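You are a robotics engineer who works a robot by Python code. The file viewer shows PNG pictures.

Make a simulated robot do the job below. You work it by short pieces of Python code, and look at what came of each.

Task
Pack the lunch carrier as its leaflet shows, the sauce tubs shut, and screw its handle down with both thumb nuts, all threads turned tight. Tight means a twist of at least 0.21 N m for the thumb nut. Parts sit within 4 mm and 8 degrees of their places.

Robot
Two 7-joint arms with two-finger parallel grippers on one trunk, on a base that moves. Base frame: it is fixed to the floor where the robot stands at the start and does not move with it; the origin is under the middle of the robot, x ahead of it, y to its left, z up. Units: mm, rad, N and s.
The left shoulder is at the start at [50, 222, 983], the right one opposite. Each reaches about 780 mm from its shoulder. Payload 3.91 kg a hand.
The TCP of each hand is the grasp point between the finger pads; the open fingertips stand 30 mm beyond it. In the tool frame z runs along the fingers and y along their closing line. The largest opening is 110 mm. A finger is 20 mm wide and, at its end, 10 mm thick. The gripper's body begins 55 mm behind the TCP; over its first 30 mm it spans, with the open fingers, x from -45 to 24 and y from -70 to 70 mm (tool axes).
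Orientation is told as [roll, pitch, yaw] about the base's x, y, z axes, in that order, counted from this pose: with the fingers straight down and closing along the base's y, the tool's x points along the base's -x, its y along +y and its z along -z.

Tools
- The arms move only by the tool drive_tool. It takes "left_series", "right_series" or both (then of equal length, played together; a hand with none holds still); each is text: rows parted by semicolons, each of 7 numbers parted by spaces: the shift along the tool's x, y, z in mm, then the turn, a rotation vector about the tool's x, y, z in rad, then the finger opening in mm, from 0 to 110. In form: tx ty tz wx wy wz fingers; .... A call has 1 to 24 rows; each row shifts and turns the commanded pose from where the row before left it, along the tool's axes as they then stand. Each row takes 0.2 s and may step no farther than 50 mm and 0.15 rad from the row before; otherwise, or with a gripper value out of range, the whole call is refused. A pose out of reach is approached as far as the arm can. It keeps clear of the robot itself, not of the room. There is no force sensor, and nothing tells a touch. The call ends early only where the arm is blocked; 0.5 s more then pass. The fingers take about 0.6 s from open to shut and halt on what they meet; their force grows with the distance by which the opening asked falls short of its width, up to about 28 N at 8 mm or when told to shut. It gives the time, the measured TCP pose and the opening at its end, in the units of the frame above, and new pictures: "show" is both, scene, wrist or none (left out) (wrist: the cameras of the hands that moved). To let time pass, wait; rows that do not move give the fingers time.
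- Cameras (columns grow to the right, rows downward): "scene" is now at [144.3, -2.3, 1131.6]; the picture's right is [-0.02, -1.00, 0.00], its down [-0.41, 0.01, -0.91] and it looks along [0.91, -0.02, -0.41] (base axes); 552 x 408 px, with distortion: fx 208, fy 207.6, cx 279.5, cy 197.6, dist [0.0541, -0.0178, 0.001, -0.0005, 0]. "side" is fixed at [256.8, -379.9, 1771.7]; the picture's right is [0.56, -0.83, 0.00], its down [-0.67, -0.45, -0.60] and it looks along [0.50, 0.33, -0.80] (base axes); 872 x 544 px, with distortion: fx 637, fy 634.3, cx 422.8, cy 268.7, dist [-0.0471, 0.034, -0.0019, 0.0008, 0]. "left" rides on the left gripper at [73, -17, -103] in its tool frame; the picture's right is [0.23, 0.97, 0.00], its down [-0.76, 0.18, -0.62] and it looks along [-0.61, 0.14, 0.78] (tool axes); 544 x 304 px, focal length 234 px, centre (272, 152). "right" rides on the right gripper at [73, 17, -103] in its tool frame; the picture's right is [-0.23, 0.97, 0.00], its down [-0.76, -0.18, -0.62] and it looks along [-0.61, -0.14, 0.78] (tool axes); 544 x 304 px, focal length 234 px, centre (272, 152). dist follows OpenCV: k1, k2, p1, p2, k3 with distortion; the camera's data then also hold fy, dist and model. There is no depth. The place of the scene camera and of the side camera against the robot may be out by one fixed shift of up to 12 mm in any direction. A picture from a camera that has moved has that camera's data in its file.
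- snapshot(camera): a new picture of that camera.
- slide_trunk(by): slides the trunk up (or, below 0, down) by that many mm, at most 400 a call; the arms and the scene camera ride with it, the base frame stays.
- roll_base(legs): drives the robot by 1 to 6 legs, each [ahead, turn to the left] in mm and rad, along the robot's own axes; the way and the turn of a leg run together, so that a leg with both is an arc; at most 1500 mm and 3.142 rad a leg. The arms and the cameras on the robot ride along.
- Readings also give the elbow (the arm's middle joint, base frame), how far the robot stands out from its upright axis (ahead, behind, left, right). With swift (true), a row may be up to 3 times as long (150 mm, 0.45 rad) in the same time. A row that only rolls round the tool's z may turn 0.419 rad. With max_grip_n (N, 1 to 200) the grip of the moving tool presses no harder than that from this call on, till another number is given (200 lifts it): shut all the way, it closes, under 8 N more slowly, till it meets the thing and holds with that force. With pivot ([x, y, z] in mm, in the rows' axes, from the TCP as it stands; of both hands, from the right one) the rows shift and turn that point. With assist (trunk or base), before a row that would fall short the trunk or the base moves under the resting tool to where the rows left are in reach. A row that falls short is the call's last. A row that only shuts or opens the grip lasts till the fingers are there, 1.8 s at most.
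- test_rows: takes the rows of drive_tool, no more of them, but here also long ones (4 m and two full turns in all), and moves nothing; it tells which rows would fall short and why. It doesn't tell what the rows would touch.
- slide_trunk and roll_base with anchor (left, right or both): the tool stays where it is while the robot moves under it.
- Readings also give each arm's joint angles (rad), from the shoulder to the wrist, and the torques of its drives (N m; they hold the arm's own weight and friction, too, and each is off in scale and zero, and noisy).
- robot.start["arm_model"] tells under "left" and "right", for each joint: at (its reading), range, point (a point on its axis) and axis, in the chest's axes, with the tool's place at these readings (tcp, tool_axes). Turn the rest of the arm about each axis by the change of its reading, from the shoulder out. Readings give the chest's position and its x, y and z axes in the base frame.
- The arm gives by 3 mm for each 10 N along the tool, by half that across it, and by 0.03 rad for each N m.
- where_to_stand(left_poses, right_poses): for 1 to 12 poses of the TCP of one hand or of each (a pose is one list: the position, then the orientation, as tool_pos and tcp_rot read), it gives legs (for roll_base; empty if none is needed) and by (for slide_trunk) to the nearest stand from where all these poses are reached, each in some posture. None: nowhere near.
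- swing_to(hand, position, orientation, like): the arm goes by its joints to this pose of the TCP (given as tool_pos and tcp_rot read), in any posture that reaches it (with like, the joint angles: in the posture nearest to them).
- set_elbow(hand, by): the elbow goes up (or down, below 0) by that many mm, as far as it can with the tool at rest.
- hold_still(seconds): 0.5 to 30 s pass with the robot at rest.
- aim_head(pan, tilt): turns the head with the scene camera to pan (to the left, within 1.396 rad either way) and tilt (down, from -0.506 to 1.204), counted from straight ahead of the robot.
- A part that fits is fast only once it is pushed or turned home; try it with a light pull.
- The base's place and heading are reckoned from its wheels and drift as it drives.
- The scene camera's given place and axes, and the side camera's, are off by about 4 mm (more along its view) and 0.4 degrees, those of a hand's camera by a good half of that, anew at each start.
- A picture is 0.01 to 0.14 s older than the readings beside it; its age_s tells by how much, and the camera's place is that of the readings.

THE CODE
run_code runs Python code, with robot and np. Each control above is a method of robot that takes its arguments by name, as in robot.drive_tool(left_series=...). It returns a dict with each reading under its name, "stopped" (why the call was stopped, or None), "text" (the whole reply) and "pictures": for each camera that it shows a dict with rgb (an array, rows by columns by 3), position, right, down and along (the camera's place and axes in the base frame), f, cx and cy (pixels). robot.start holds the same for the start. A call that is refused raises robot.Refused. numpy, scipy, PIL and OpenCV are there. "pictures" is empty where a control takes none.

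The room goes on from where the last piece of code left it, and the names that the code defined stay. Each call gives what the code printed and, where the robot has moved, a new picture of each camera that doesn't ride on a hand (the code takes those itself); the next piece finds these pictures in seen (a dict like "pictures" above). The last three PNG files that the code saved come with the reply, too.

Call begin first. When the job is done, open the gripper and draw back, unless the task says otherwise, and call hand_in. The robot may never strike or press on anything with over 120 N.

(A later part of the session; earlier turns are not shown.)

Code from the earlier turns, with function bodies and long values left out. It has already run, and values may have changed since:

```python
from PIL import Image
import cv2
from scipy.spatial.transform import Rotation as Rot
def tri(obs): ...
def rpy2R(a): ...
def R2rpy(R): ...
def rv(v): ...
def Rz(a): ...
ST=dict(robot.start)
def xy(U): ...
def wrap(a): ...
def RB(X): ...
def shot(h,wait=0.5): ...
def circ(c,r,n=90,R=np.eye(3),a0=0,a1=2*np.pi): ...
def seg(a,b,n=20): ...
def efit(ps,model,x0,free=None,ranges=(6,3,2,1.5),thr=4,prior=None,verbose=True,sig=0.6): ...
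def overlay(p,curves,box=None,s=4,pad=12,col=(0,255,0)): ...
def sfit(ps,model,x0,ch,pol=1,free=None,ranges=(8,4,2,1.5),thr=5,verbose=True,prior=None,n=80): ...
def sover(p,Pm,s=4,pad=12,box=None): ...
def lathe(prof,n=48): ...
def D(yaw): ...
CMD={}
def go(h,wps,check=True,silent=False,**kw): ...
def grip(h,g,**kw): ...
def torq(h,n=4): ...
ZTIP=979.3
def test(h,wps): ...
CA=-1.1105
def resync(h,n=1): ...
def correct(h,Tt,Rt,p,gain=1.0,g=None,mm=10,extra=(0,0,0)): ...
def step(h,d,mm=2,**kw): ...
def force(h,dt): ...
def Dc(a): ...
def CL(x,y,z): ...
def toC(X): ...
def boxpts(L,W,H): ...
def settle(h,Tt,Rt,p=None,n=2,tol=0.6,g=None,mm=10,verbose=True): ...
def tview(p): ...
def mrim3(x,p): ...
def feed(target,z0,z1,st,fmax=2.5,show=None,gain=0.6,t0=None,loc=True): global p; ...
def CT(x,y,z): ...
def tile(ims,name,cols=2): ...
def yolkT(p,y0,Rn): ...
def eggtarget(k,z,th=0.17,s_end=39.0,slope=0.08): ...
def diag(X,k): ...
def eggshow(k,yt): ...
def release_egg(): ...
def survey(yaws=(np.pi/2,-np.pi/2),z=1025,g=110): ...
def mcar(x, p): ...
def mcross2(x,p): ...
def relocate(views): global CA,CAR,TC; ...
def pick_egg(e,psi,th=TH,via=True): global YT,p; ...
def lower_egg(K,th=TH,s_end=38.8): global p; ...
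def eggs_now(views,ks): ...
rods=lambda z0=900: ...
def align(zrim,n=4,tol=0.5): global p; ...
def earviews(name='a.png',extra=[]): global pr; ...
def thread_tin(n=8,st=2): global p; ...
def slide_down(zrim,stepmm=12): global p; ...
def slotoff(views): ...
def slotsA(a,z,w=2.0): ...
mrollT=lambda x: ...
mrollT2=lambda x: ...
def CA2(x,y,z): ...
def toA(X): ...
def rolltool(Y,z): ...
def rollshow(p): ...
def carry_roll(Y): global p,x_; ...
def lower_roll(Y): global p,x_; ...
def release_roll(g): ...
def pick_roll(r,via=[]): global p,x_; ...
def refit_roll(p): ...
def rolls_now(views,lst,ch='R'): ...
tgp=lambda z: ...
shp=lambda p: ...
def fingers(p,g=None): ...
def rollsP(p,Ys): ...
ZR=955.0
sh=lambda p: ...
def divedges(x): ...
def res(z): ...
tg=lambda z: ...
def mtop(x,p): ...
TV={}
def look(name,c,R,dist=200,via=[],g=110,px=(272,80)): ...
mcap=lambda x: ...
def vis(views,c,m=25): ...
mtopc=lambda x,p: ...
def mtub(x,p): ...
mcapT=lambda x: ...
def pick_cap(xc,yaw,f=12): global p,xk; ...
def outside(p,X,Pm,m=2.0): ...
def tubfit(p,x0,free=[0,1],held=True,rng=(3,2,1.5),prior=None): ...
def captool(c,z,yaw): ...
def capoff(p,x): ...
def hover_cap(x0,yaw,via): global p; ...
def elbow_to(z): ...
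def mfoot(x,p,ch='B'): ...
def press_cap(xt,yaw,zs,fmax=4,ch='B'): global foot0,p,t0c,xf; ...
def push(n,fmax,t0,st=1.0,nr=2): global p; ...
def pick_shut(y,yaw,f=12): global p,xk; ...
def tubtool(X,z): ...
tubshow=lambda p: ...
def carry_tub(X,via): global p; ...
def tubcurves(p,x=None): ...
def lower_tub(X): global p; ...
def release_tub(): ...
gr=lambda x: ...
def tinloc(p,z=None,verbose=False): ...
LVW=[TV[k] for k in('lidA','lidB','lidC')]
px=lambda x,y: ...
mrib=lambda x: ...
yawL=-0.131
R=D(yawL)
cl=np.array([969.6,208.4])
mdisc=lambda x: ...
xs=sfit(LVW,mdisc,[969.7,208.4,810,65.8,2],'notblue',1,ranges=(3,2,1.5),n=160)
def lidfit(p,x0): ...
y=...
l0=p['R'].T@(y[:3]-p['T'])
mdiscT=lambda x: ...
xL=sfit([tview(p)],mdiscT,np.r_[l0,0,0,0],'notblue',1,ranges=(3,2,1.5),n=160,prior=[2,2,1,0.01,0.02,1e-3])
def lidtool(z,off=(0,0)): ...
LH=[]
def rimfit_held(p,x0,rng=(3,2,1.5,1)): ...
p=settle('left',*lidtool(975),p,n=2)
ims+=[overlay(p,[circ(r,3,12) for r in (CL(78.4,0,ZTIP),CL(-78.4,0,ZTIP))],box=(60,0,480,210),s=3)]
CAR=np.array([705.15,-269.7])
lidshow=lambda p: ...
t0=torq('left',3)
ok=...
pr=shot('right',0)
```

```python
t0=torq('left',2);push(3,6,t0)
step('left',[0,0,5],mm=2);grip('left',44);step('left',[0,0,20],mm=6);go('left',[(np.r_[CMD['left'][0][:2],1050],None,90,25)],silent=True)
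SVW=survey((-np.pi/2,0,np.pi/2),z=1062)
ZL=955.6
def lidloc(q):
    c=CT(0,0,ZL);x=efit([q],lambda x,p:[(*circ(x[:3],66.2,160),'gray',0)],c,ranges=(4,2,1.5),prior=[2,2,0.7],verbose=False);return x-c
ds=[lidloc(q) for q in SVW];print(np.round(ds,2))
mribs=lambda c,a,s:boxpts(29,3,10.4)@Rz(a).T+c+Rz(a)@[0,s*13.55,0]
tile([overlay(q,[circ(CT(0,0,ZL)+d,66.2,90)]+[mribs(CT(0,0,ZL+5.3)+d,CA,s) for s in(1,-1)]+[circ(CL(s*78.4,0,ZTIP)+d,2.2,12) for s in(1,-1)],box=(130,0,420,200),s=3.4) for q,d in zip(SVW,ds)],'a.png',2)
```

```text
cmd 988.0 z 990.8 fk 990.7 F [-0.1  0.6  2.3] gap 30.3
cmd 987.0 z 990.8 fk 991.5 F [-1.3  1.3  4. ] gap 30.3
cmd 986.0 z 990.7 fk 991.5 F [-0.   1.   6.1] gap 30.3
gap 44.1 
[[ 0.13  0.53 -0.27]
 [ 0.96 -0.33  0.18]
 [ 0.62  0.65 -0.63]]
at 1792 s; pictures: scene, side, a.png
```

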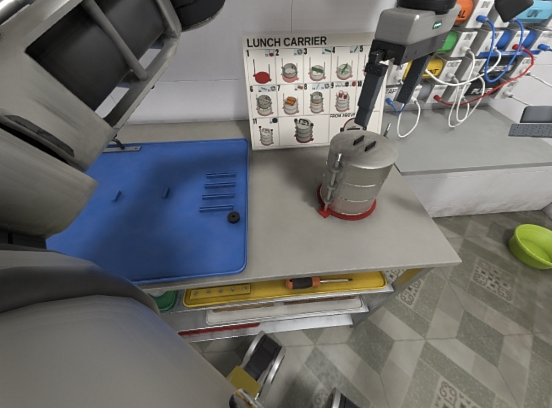

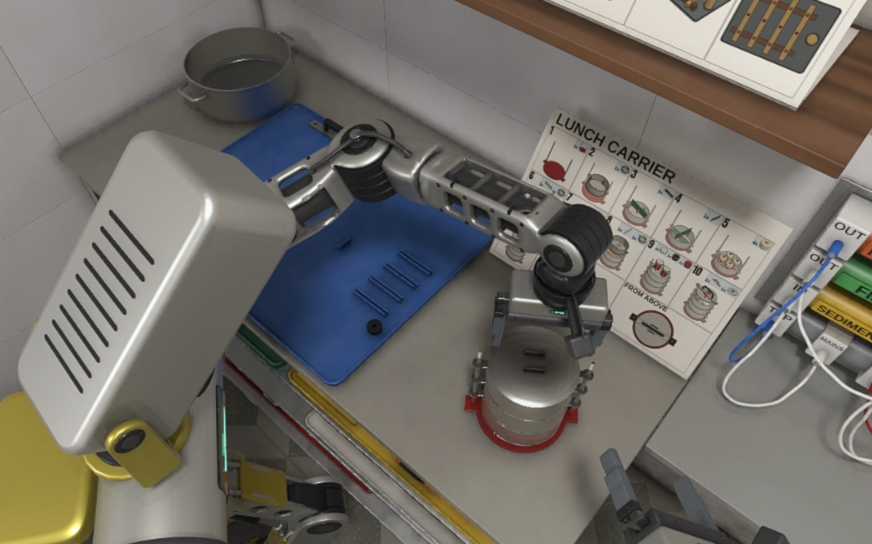

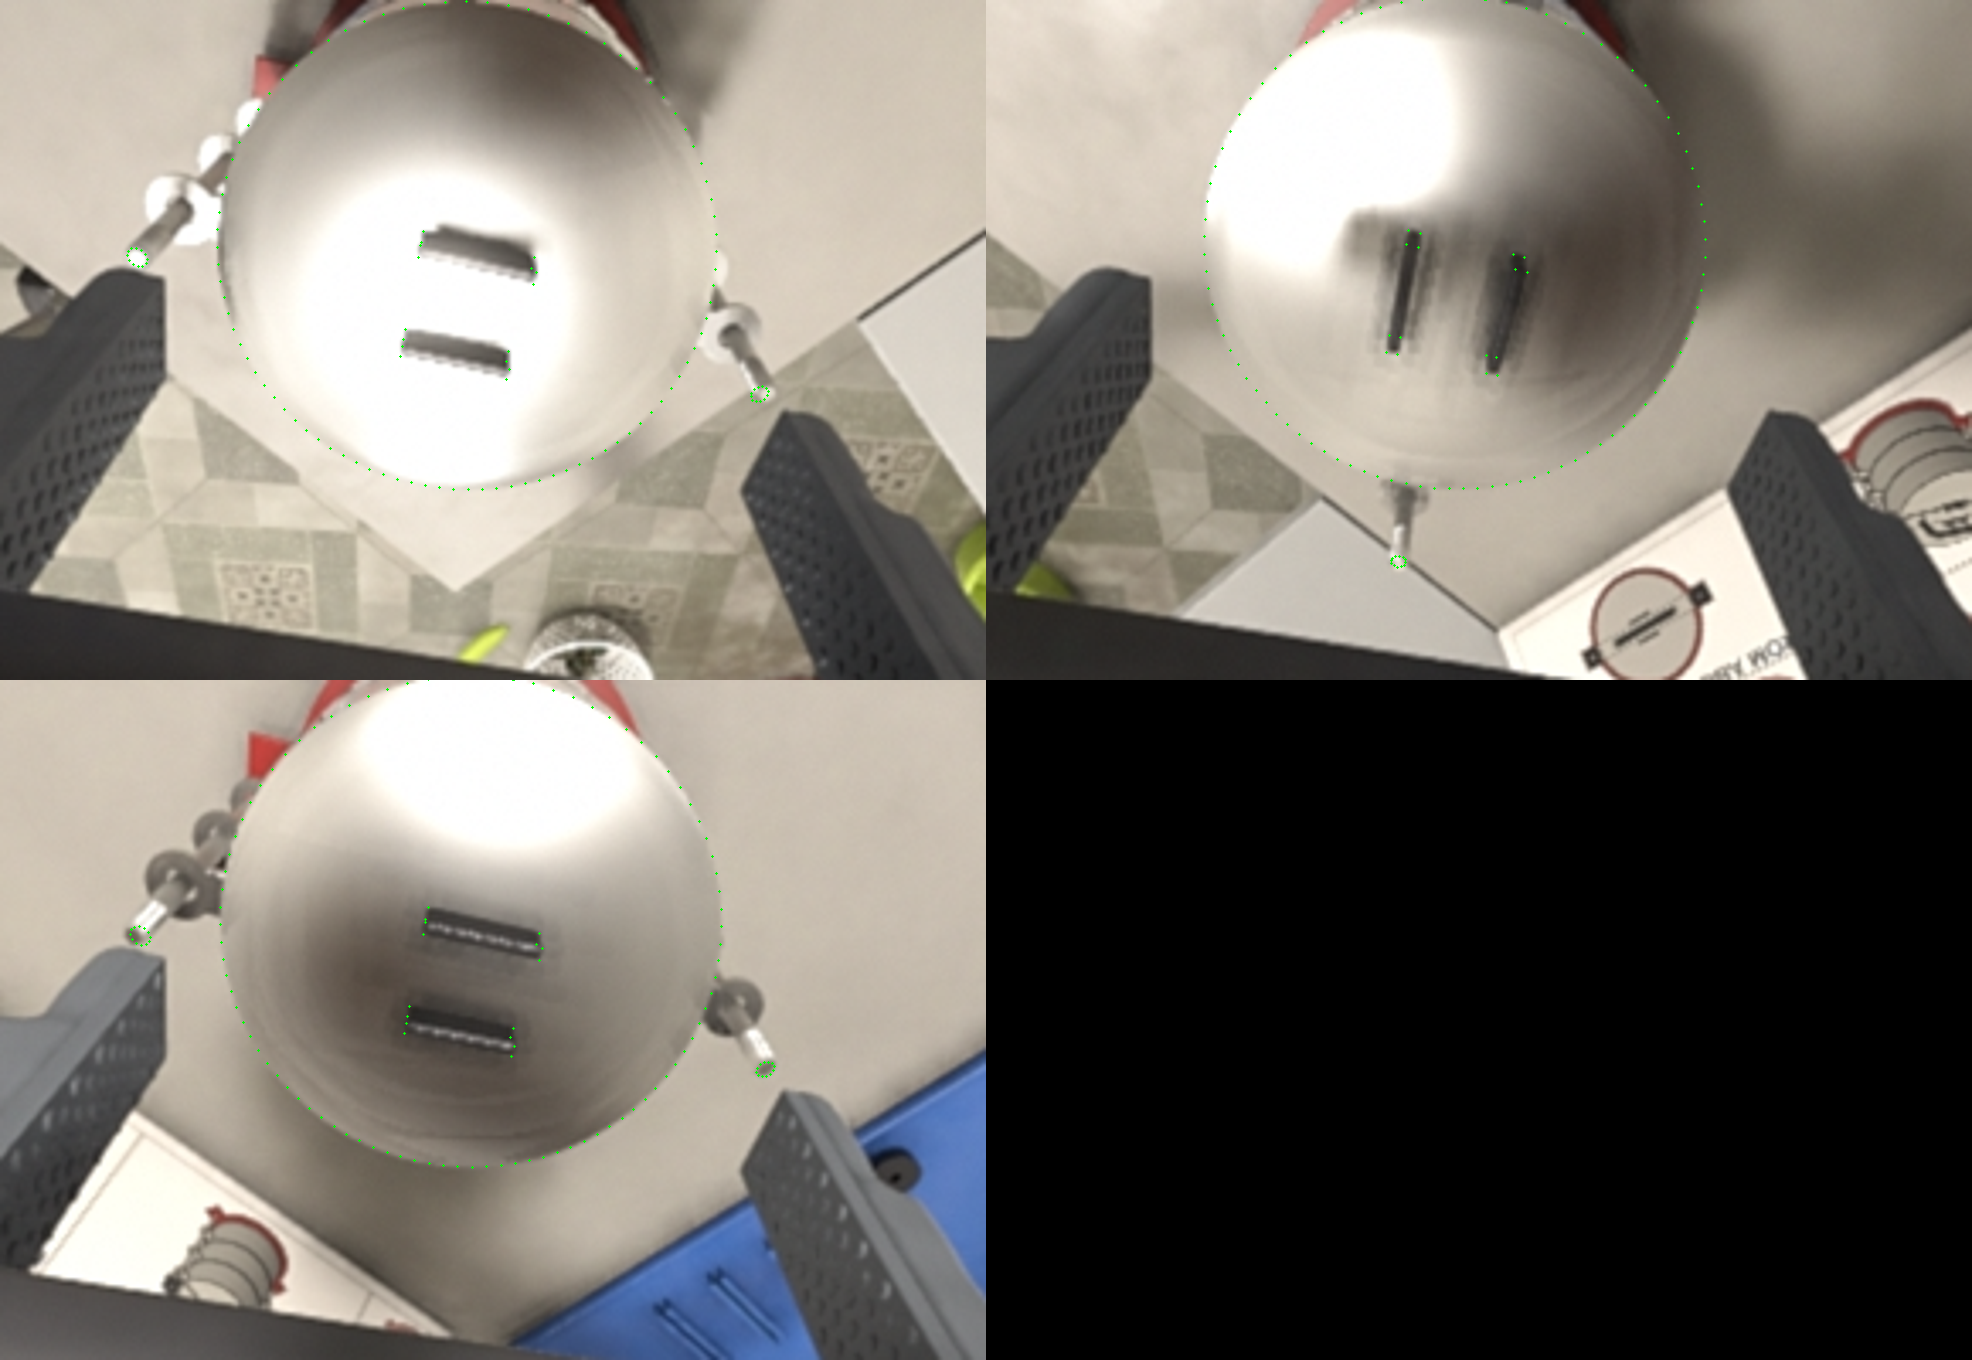

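```python
CAR=CAR+np.mean(ds,0)[:2];LIDV=SVW;print(CAR)
hc=np.array([1043,380.6,820])
look('hA',hc,rpy2R([0,-0.5,0.0]),250,[(CL(0,40,1060),Dc(0.3),110),(xy([800,20,1050]),D(-0.5),110),([900,280,980],rpy2R([0,-0.3,0]),110)],px=(272,80))
look('hB',hc+[0,-10,0],rpy2R([0,-0.45,1.0]),250,px=(272,85))
look('hC',hc,rpy2R([0.3,-0.1,-0.7]),260,px=(272,85))
tile([overlay(TV[k],[],box=(120,0,430,190),s=3.2) for k in('hA','hB','hC') if k in TV],'a.png',2)
```

```text
[ 705.72 -269.42]
l xyz [966.3 374.7 928.3] err [ 2.5 -0.5 -0.9] [ 4.  6. -7.] gap 110.2 q [ 1.8   1.96 -1.72  1.38  1.37 -1.13  0.2 ] elb [ 530.  484. 1087.] 
l xyz [1009.   302.   930.8] err [ 2.1 -0.5  1.3] [2. 8. 3.] gap 110.2 q [ 1.67  1.5  -1.71  1.14  1.15 -1.48  1.43] elb [ 645.  418. 1109.] 
l xyz [986.  368.  951.1] err [ 3.8 -0.1  1.5] [ 4.  2. -2.] gap 110.2 q [ 1.64  1.71 -1.53  1.14  1.3  -1.44 -0.49] elb [ 594.  454. 1103.]
at 1805 s; pictures: scene, side, a.png
```

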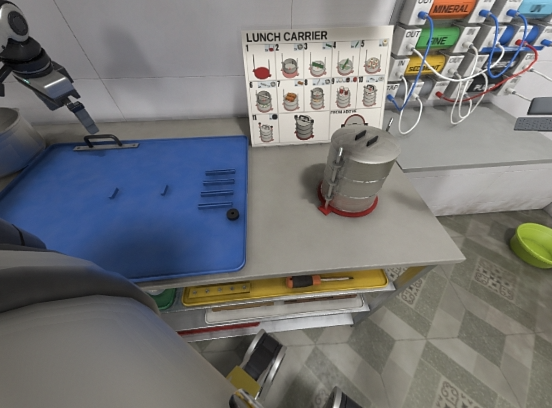

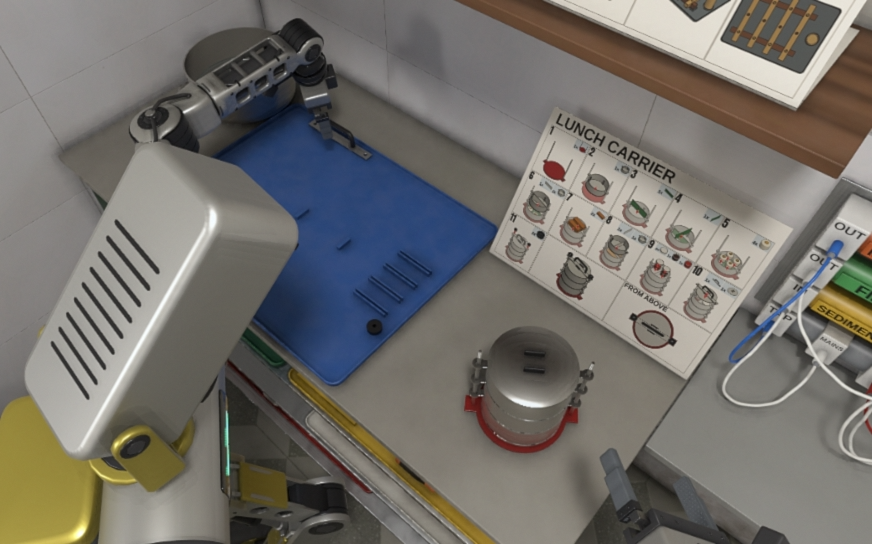

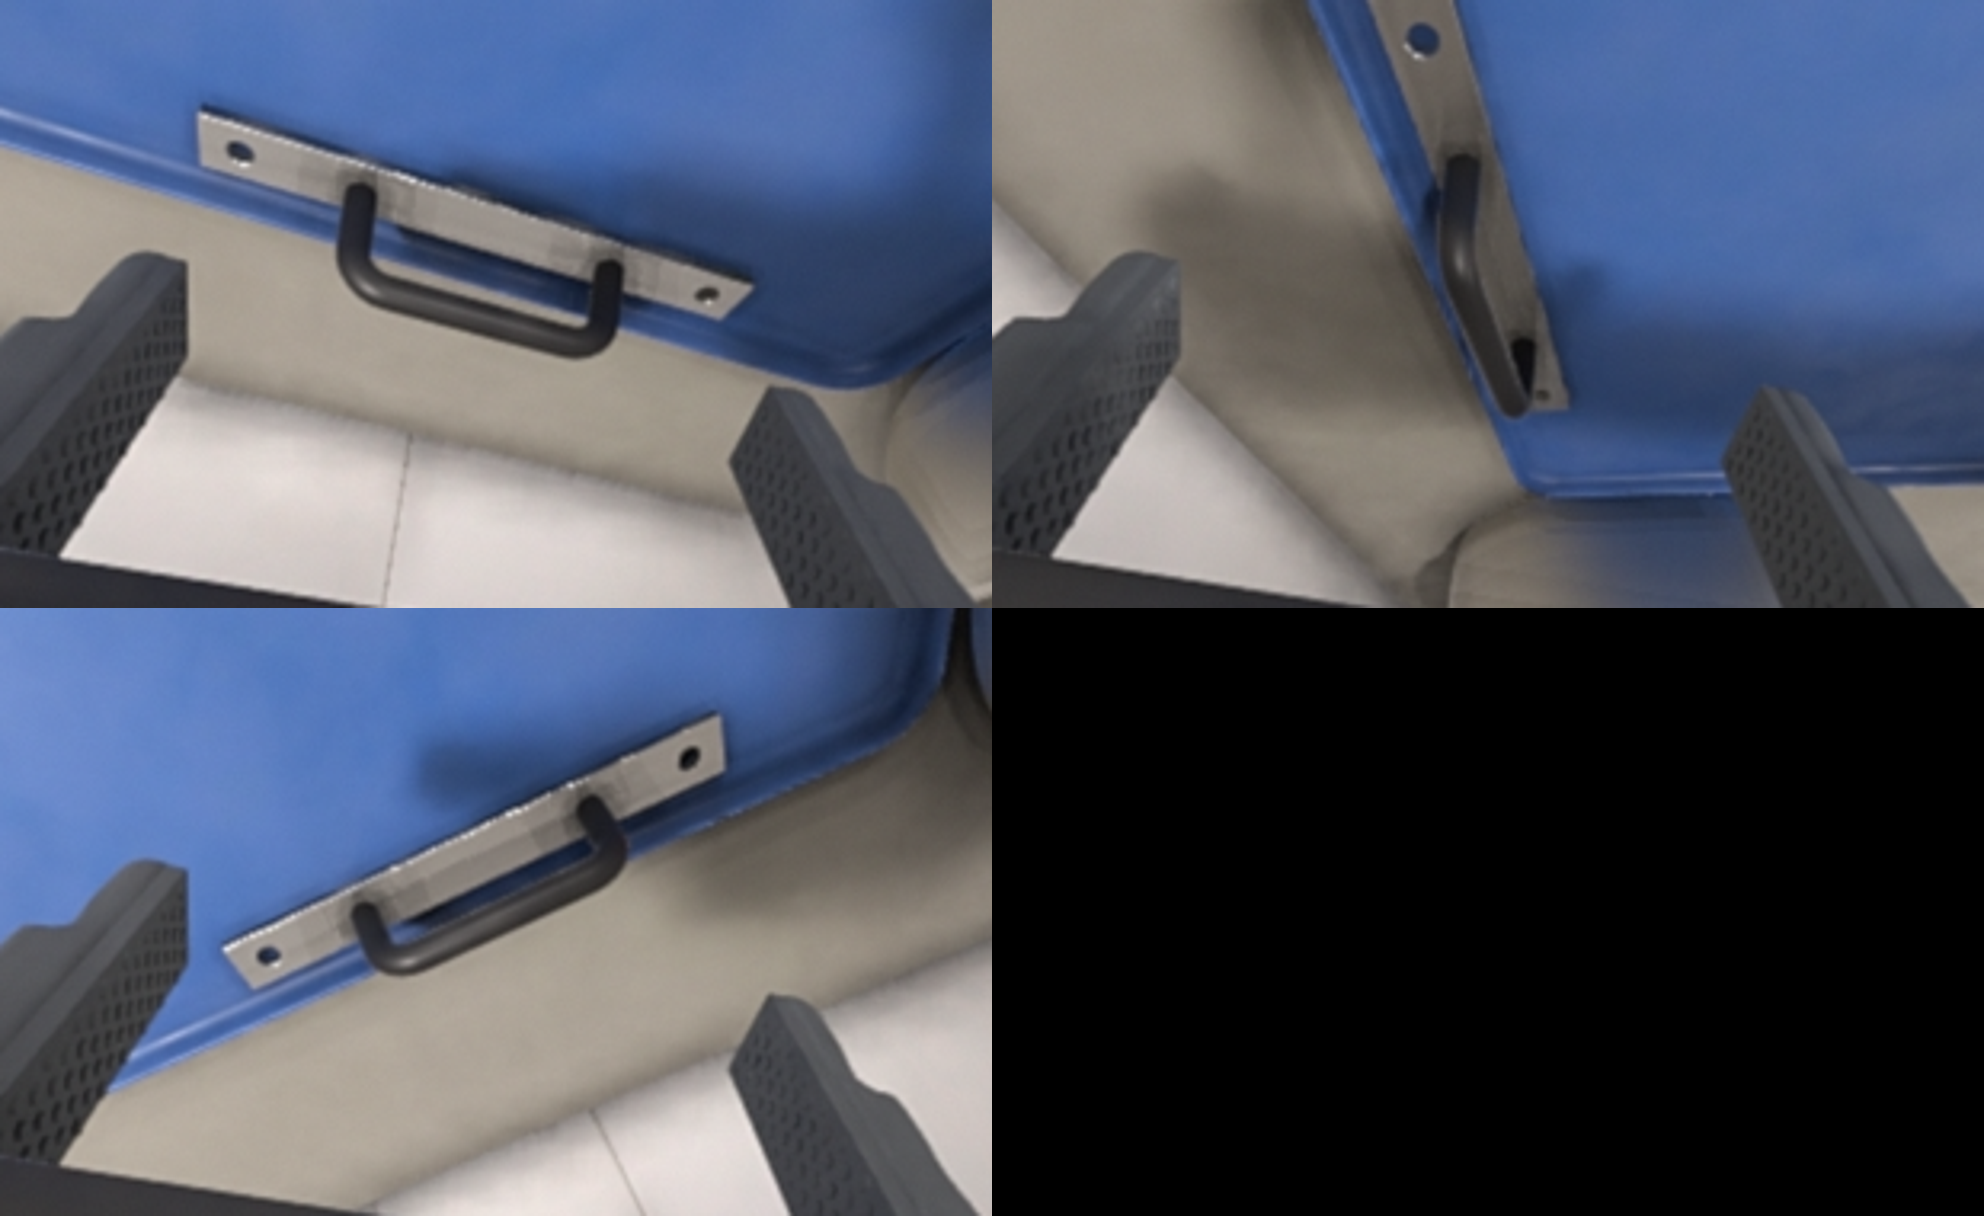

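```python
HV=[TV[k] for k in('hA','hB','hC')]
def hR(x): return Rz(x[3])@rv([x[4],x[5],0])
def tubeedges(p,a,b,r,n=16):
    t=(b-a)/np.linalg.norm(b-a);d=(a+b)/2-p['position'];s=np.cross(t,d);s*=r/np.linalg.norm(s)
    return [seg(a+s,b+s,n),seg(b-s,a-s,n)]
def mhandle(x,p,tube=True,bar=True):
    """x: centre of the bar's top, yaw, tilts, L, W, hole distance, hole radius, leg distance, tube height, tube radius"""
    R=hR(x);P=lambda *v:np.array(x[:3])+R@v;L,W=x[6]/2,x[7]/2;o=[]
    if bar:
        cs=[P(-L,-W,0),P(L,-W,0),P(L,W,0),P(-L,W,0)]
        for i in range(4):
            a,b=cs[i],cs[(i+1)%4]
            o.append((*seg(a+(b-a)*0.06,b-(b-a)*0.06,60 if i%2==0 else 10),'gray',0))
        o+=[(*circ(P(s*x[8],0,0),x[9],24,R),'gray',-1) for s in(1,-1)]
    if tube:
        o+=[(*e,'gray',0) for e in tubeedges(p,P(-x[10]+13,0,x[11]),P(x[10]-13,0,x[11]),x[12],30)]
        for s in(1,-1): o+=[(*e,'gray',0) for e in tubeedges(p,P(s*x[10],0,4),P(s*x[10],0,x[11]-13),x[12],10)]
    return o
px=lambda x,y:(x/3.2+120-0.5,y/3.2-0.5)
print(tri([(HV[0],*px(240,152)),(HV[1],*px(1422-992,39)),(HV[2],*px(269,956-608))]),tri([(HV[0],*px(707,294)),(HV[1],*px(1543-992,395)),(HV[2],*px(689,758-608))]))
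print(tri([(HV[0],*px(362,285)),(HV[2],*px(398,962-608))]),tri([(HV[0],*px(360,196)),(HV[2],*px(363,914-608))]))
xh0=np.array([1043,380.6,807.5,1.484,0,0,180,22,78.6,3.9,42,36,4.5])
xH=efit(HV,mhandle,xh0,free=[0,1,2,3,6,7,8,9,10,11,12],ranges=(4,3,2,1.5),thr=8,prior=[3,3,2,.05,1,1,5,3,2,1,4,5,1])
tile([overlay(q,mhandle(xH,q),s=5) for q in HV],'a.png',2)
```

```text
(array([1035.57,  301.65,  807.87]), [0.8, 0.3, 0.9]) (array([1051.09,  458.85,  808.64]), [0.6, 0.5, 0.9])
(array([1040.7 ,  344.25,  841.8 ]), [0.7, 0.7]) (array([1040.12,  337.91,  809.31]), [0.5, 0.5])
fit [1043.404, 380.549, 808.003, 1.463, 0.0, 0.0, 183.523, 20.833, 79.112, 3.933, 41.61, 35.282, 5.079] n 753 med|r| 0.41 inl 0.63
at 1805 s; pictures: a.png
```

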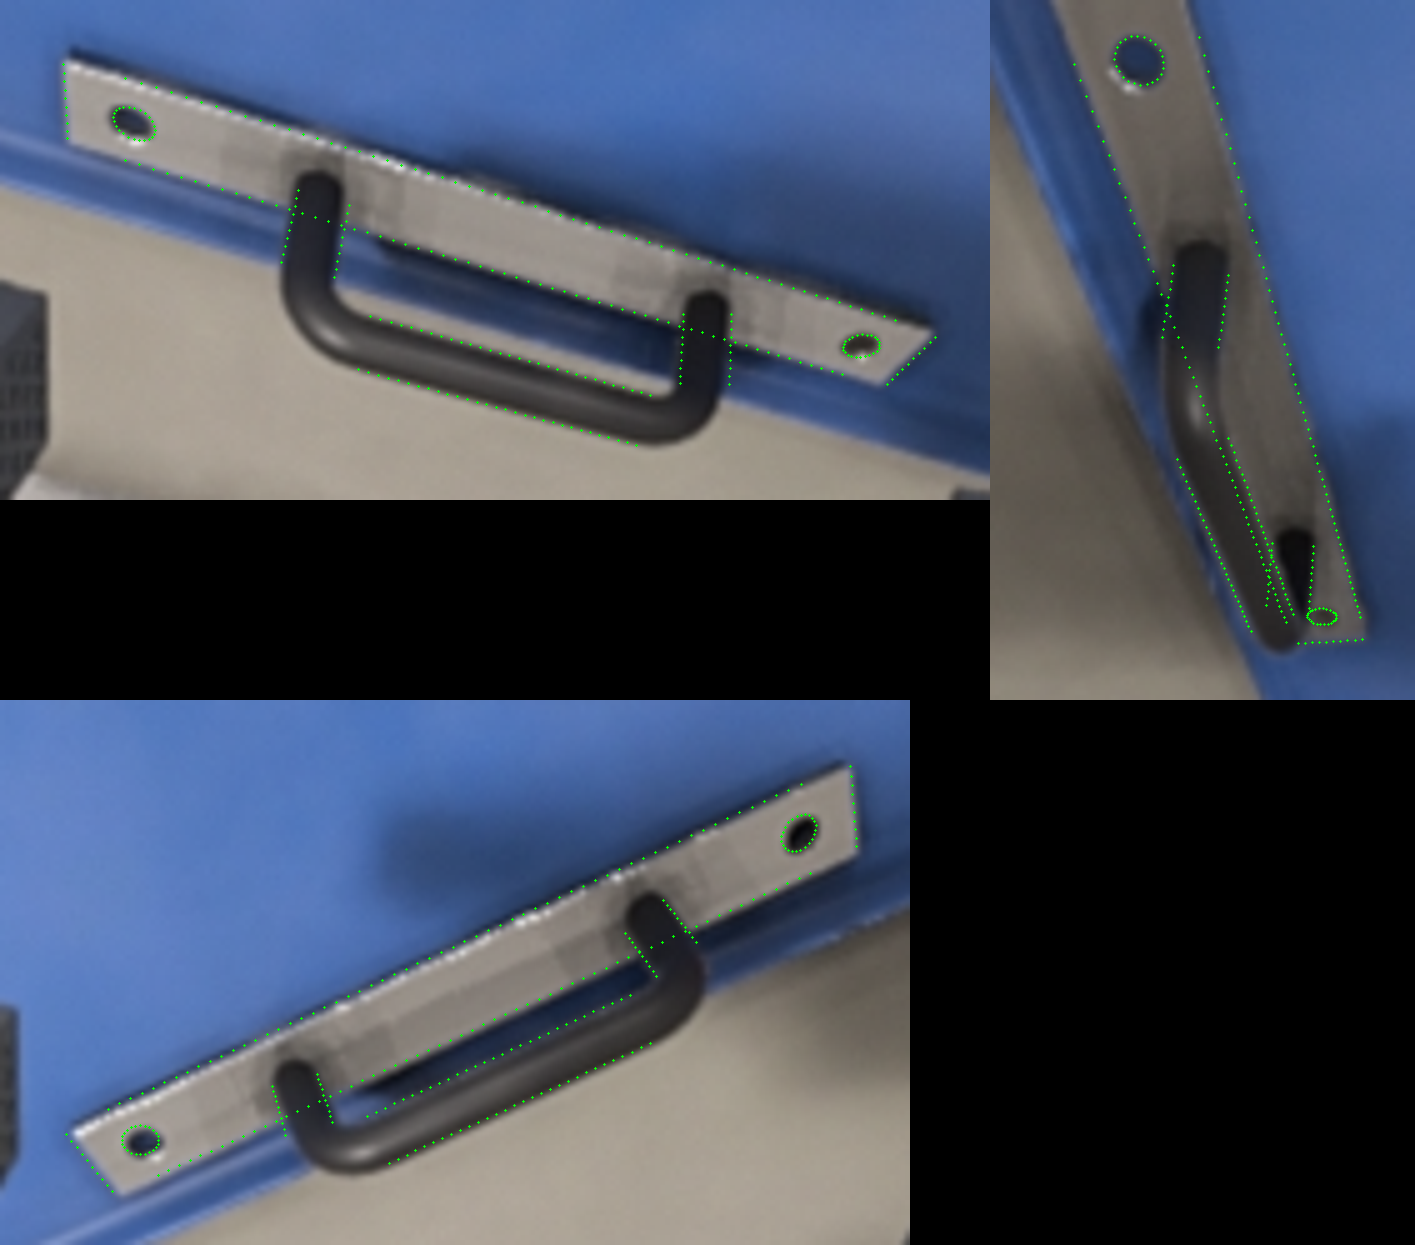

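```python
xH[2]=807.8;xH[8]=78.7;xH[6]=183;xH[7]=20.6;xH[12]=4.9
def hgrasp(x,th,rl=0):
    R=Rz(x[3])@rv([rl,0,0])@rpy2R([0,-th,0]);return np.array(x[:3])+[0,0,x[11]]-16*R[:,2],R
for th,rl in((0.35,0),(0.45,0),(0.55,0),(0.3,-0.12),(0.3,0.12),(0.4,-0.1),(0.4,0.1)):
    G,Rg=hgrasp(xH,th,rl);G2,R2=hgrasp(np.r_[CAR,963,CA,xH[4:]],th,rl)
    print(th,rl,Rg[:,2].round(2),test('left',[([960,330,950],Rg,30),(G+[-10,0,50],Rg,30),(G,Rg,30),(G+[0,0,30],Rg,30),([900,200,1000],Rg,30),([800,-60,1080],R2,30),(G2+[0,0,50],R2,30),(G2,R2,30)])[:130])
```

```text
0.35 0 [ 0.04  0.34 -0.94] left hand would fall short: row 4, 5, 6 (row 4: the arm is stretched; short by 6.0 mm and 0.0 rad; another posture of the arm reac
0.45 0 [ 0.05  0.43 -0.9 ] left hand would fall short: row 5, 6 (row 5: the arm is stretched; short by 41.0 mm and 0.0 rad; another posture of the arm reache
0.55 0 [ 0.06  0.52 -0.85] left hand would fall short: row 5, 6 (row 5: the arm is stretched; short by 22.0 mm and 0.0 rad; another posture of the arm reache
0.3 -0.12 [ 0.15  0.28 -0.95] every row is in reach
0.3 0.12 [-0.08  0.31 -0.95] left hand would fall short: row 4, 5, 6, 7 (row 4: the arm is stretched; short by 35.0 mm and 0.0 rad; another posture of the arm 
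0.4 -0.1 [ 0.13  0.38 -0.92] every row is in reach
0.4 0.1 [-0.05  0.4  -0.92] left hand would fall short: row 4, 5, 6 (row 4: the arm is stretched; short by 23.0 mm and 0.0 rad; another posture of the arm rea
at 1805 s; pictures: scene, side
```

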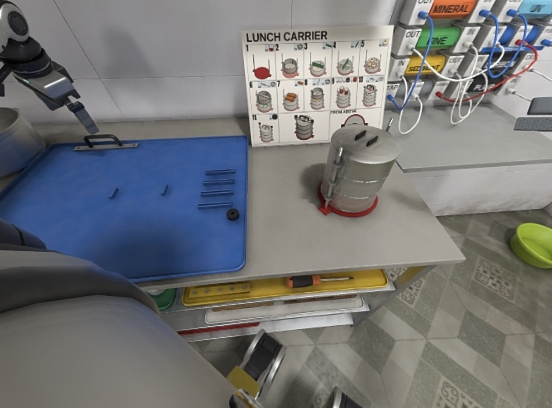

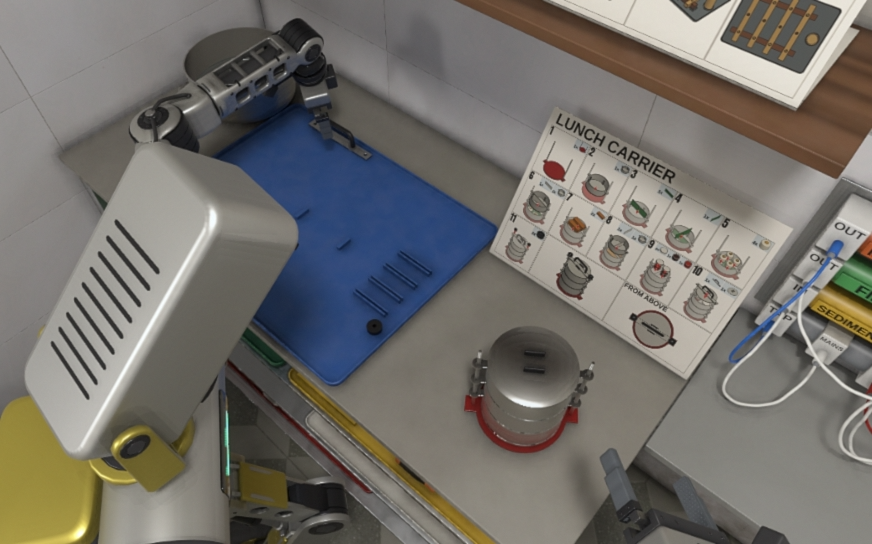

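```python
THH,RLH=0.45,-0.13
G,Rg=hgrasp(xH,THH,RLH)
go('left',[([960,330,960],rpy2R([0,-0.3,0.4]),36),([990,330,945],Rg,36),(G-55*Rg[:,2],Rg,36,20)],max_grip_n=200);resync('left');p=shot('left',0)
def hfit(p,x0,free=[0,1,2,3],pr=[3,3,0.7,0.03,0.03,0.03],rng=(3,2,1.5),verbose=True):
    return efit([p],mhandle,x0,free=free,ranges=rng,thr=8,prior=list(pr)+[1]*7,verbose=verbose)
y=hfit(p,xH);ims=[overlay(p,mhandle(y,p),box=(170,0,380,200),s=4.5)]
for d in(25,0,0):
    G,Rg=hgrasp(y,THH,RLH);correct('left',G-d*Rg[:,2],Rg,p,gain=1 if d or abs(G-p['T']).max()>3 else 0.7,mm=6);p=shot('left');y=hfit(p,y,verbose=False)
    G,Rg=hgrasp(y,THH,RLH);print(y[:4],'lacks',p['R'].T@(G-p['T']),(Rot.from_matrix(Rg@p['R'].T).as_rotvec()*1000).round(1))
ims.append(overlay(p,mhandle(y,p),box=(170,0,380,200),s=4.5));tile(ims,'a.png',2);print(ST['left_joint angles'])
```

```text
l xyz [1033.3  349.3  907.5] err [ 1.4 -1.4  1. ] [2. 5. 3.] gap 35.8 q [ 1.42  1.36 -1.52  0.74  1.16 -1.4   1.7 ] elb [ 670.  386. 1099.] 
fit [1043.65, 380.753, 807.246, 1.466, 0.0, 0.0, 183.0, 20.6, 78.7, 3.933, 41.61, 35.282, 4.9] n 181 med|r| 0.11 inl 0.92
[1043.    380.38  807.26    1.46] lacks [ 0.8   0.17 25.3 ] [-0.6 -3.6  1.2]
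[1042.84  379.98  806.61    1.46] lacks [ 0.87 -0.26 -0.17] [ 2.   5.6 -0.2]
[1042.84  379.97  806.56    1.46] lacks [ 1.06 -0.26 -0.15] [ 2.1  5.7 -0.2]
[1.26, 1.269, -1.51, 0.511, 1.274, -1.223, 1.611]
at 1816 s; pictures: scene, side, a.png
```

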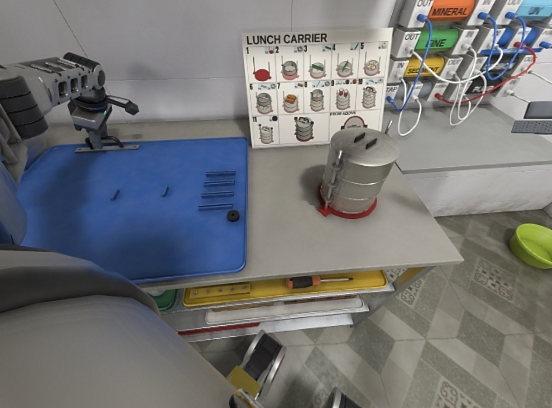

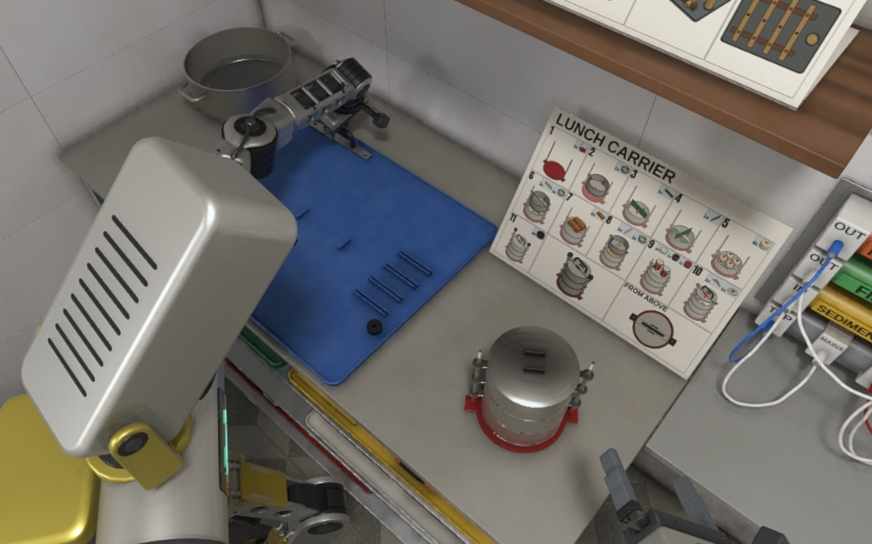

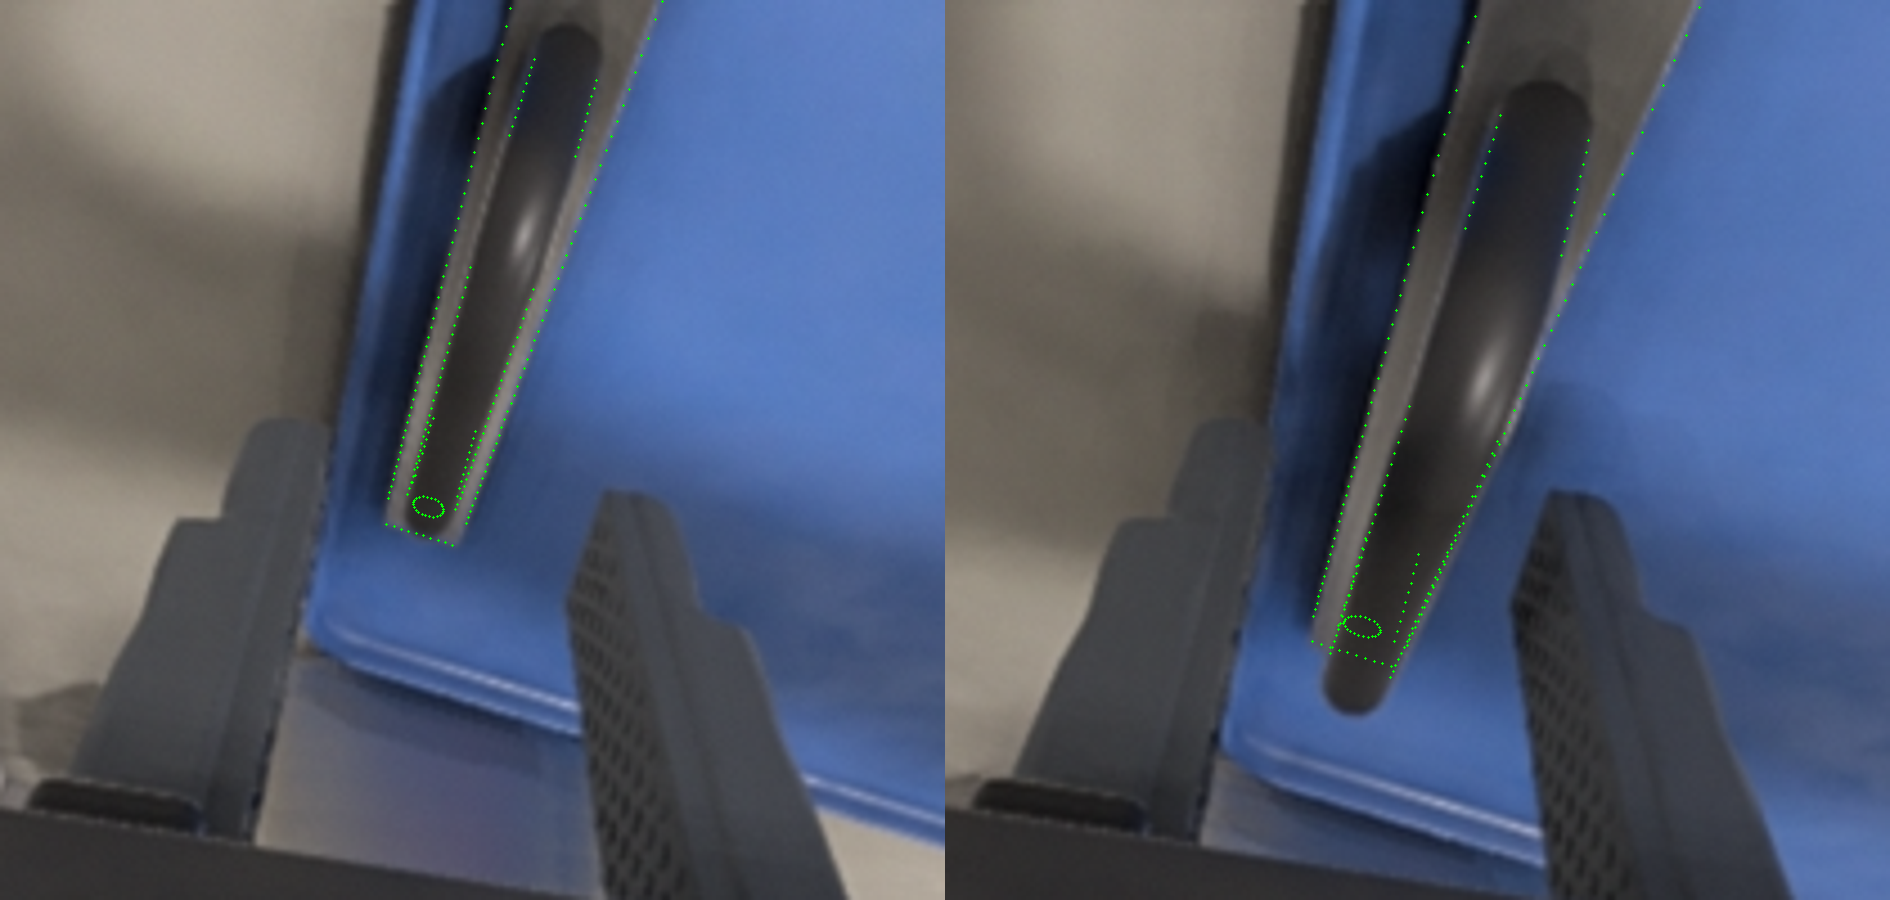

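```python
import inspect
p0=shot('left');t0=torq('left',3)
grip('left',0)
p=shot('left');print(force('left',torq('left',3)-t0))
y2=hfit(p,y)
print(p['T']-p0['T'])
tile([overlay(p0,mhandle(y,p0),box=(0,0,544,304),s=2),overlay(p,mhandle(y2,p),box=(0,0,544,304),s=2)],'a.png',1)
```

```text
gap 10.1 
[ 0.04 -0.16 -0.38]
fit [1042.546, 380.378, 808.226, 1.466, 0.0, 0.0, 183.0, 20.6, 78.7, 3.933, 41.61, 35.282, 4.9] n 75 med|r| 0.13 inl 0.91
[-0.07 -0.96 -0.16]
at 1820 s; pictures: scene, side, a.png
```

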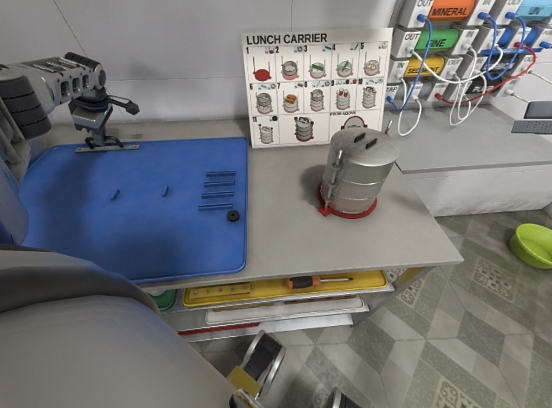

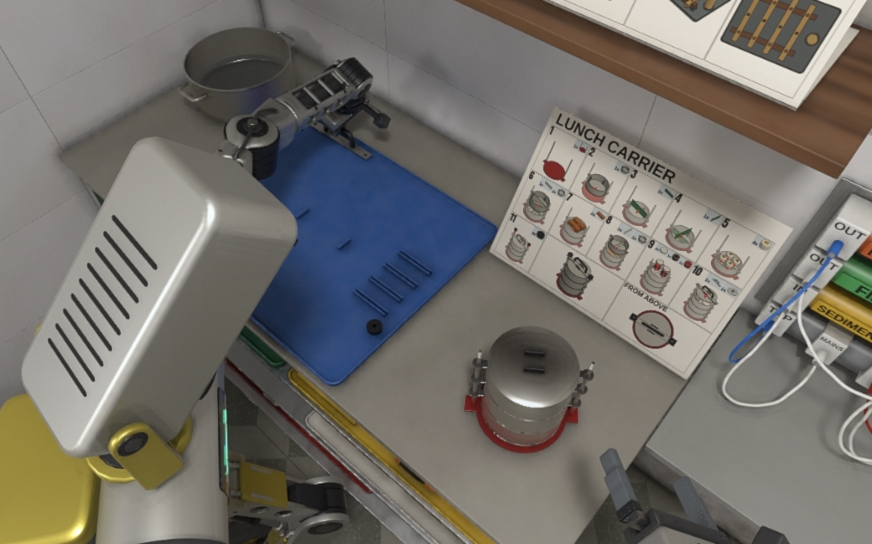

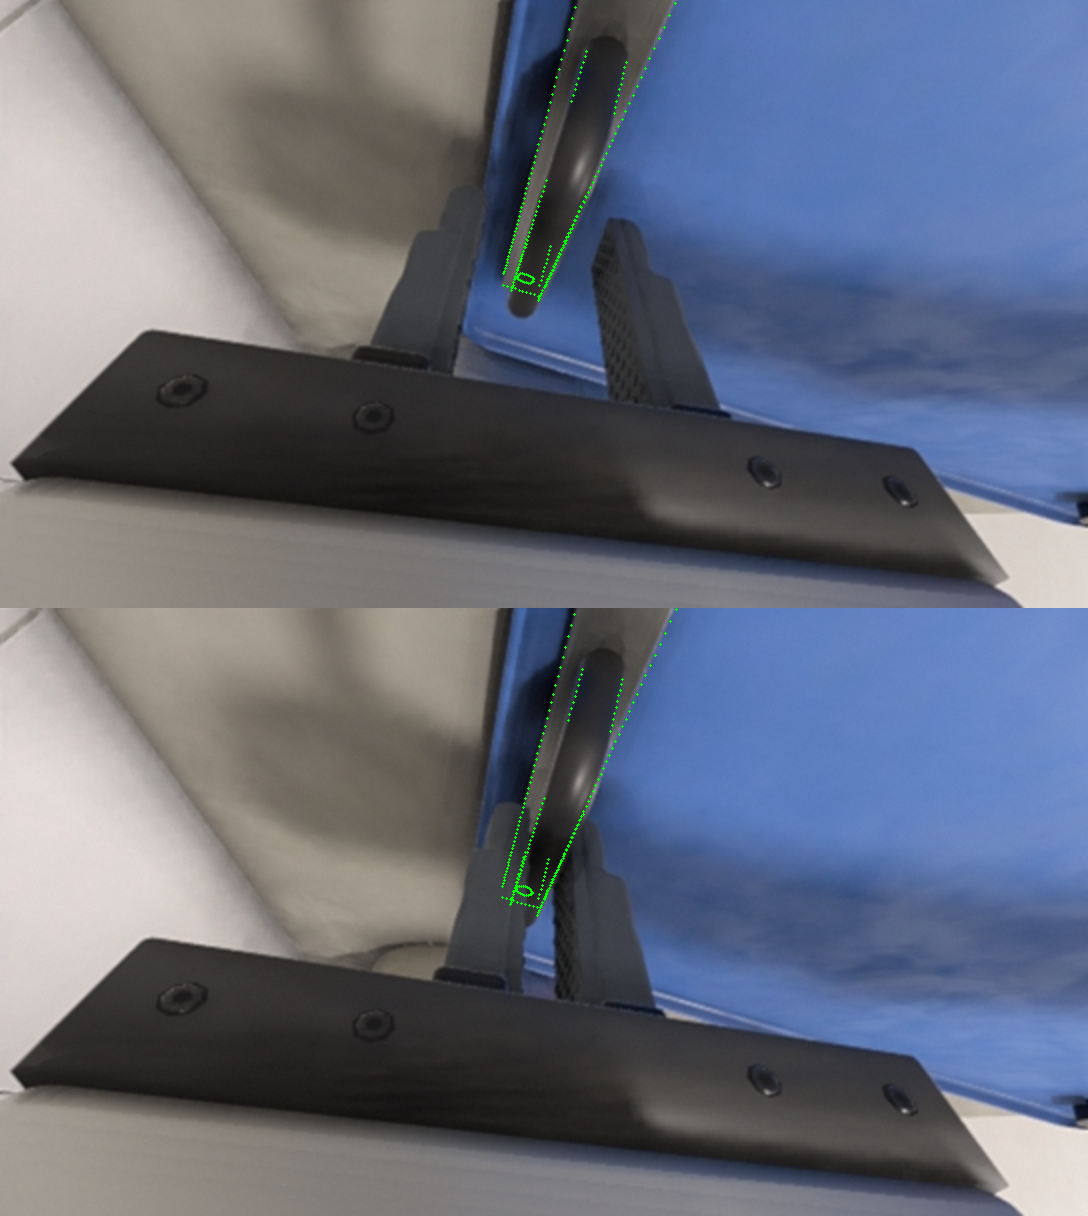

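```python
pH0=p;yH0=y2.copy()
step('left',[0,0,8],2);p=shot('left');print(force('left',torq('left',2)-t0),p['T'],p['gap'])
step('left',[-8,-4,30],5);p1=shot('left');print(force('left',torq('left',2)-t0),p1['T'],p1['gap'])
tile([cv2.resize(q['rgb'],None,fx=2,fy=2,interpolation=cv2.INTER_CUBIC) for q in (p,p1)],'a.png',1)
```

```text
[-0.15  0.23 -0.48] [1040.47  373.34  864.41] 10.1
[-0.11  1.67 -0.51] [1033.33  369.31  894.37] 10.1
at 1826 s; pictures: scene, side, a.png
```

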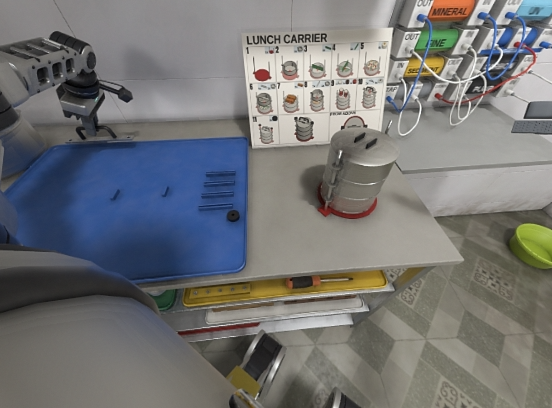

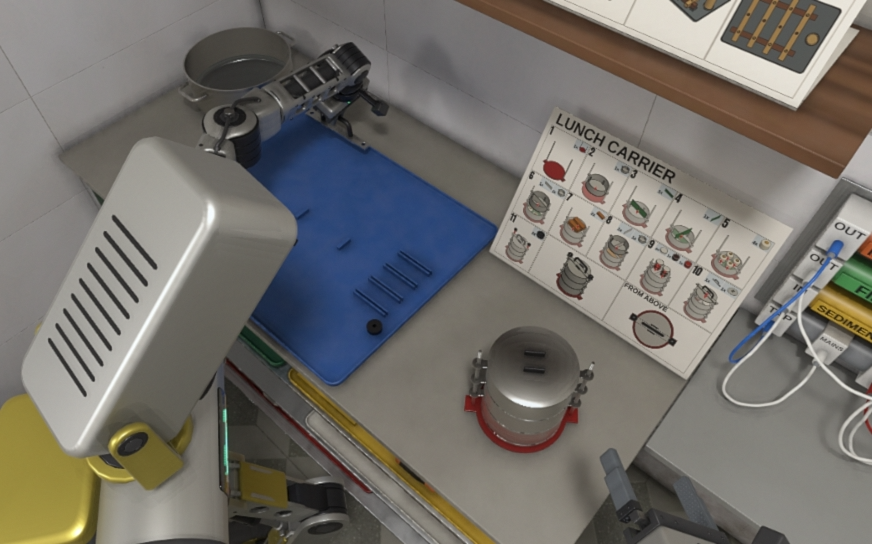

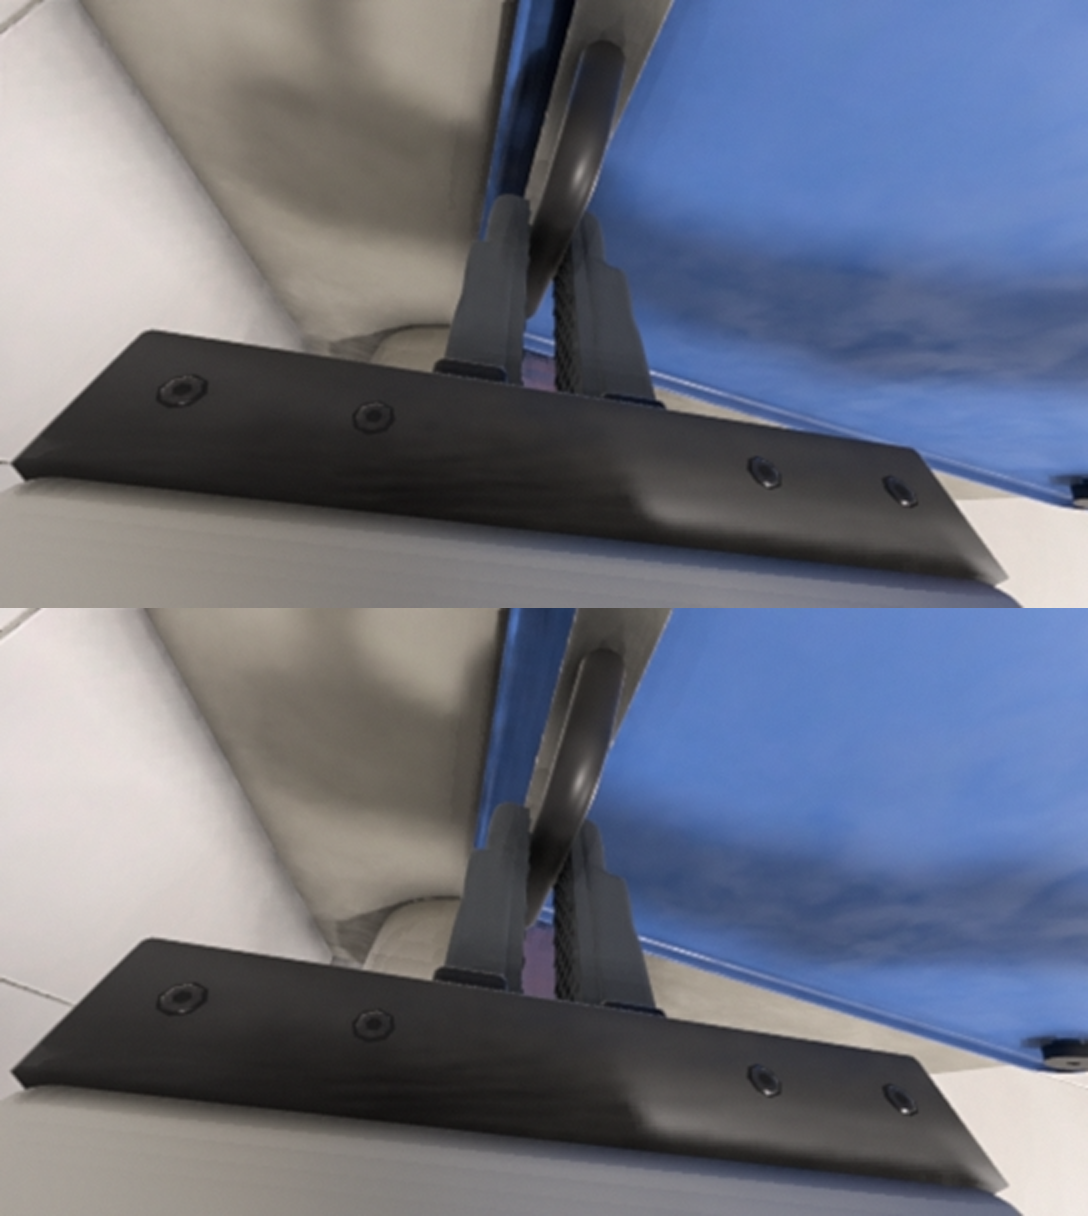

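```python
def hin(x,p): return p['R'].T@(np.array(x[:3])-p['T']),p['R'].T@hR(x)
def hx(p,H):
    t,Rr=H;R=p['R']@Rr;yaw=np.arctan2(R[1,0],R[0,0]);w=Rot.from_matrix(Rz(-yaw)@R).as_rotvec();return np.r_[p['T']+p['R']@t,yaw,w[:2],xH[6:]]
HH=hin(yH0,pH0);print(HH[0],HH[1].round(3))
x=hx(p1,HH);x1=hfit(p1,x,free=[0,1,2,3,4,5],pr=[1,1,1,0.02,0.03,0.02]);print(x1-x)
G2,R2=hgrasp(np.r_[CAR,963,CA,xH[4:]],THH,RLH);print(G2,R2rpy(R2))
Rg=CMD['left'][1]
wps=[(np.array([1000,330,960.]),Rg,None,15),(np.array([900,200,1000.]),Rg,None,25),(np.array([800,-60,1090.]),R2,None,25)]
print(test('left',wps))
go('left',wps,rad=0.1)
p=shot('left');x=hx(p,HH);x2=hfit(p,x,free=[0,1,2,3,4,5],pr=[1,1,1,0.02,0.03,0.02]);print(x2-x)
tile([overlay(p1,mhandle(x1,p1),box=(0,0,544,304),s=2),overlay(p,mhandle(x2,p),box=(0,0,544,304),s=2)],'a.png',1)
```

```text
[14.25  4.21 46.34] [[-0.9  -0.05 -0.43]
 [ 0.    0.99 -0.12]
 [ 0.43 -0.11 -0.89]]
fit [1036.151, 376.58, 843.13, 1.471, -0.015, -0.029, 183.0, 20.6, 78.7, 3.933, 41.61, 35.282, 4.9] n 77 med|r| 0.14 inl 0.84
[ 0.21  0.2  -3.16  0.   -0.01 -0.03  0.    0.    0.    0.    0.    0.    0.  ]
[ 704.19 -262.37 1012.57] [-0.14 -0.45 -1.03]
every row is in reach
l xyz [ 798.   -59.2 1088. ] err [-2.   0.8 -2. ] [ 5. -4. -3.] gap 10.1 q [ 1.51  1.27 -1.    1.91  1.7  -1.59  0.36] elb [ 688.  367. 1119.] 
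fit [801.105, -67.122, 1036.113, -1.081, -0.005, 0.001, 183.0, 20.6, 78.7, 3.933, 41.61, 35.282, 4.9] n 83 med|r| 0.16 inl 0.87
[ 0.49 -0.13 -4.25  0.01 -0.01 -0.    0.    0.    0.    0.    0.    0.    0.  ]
at 1836 s; pictures: scene, side, a.png
```

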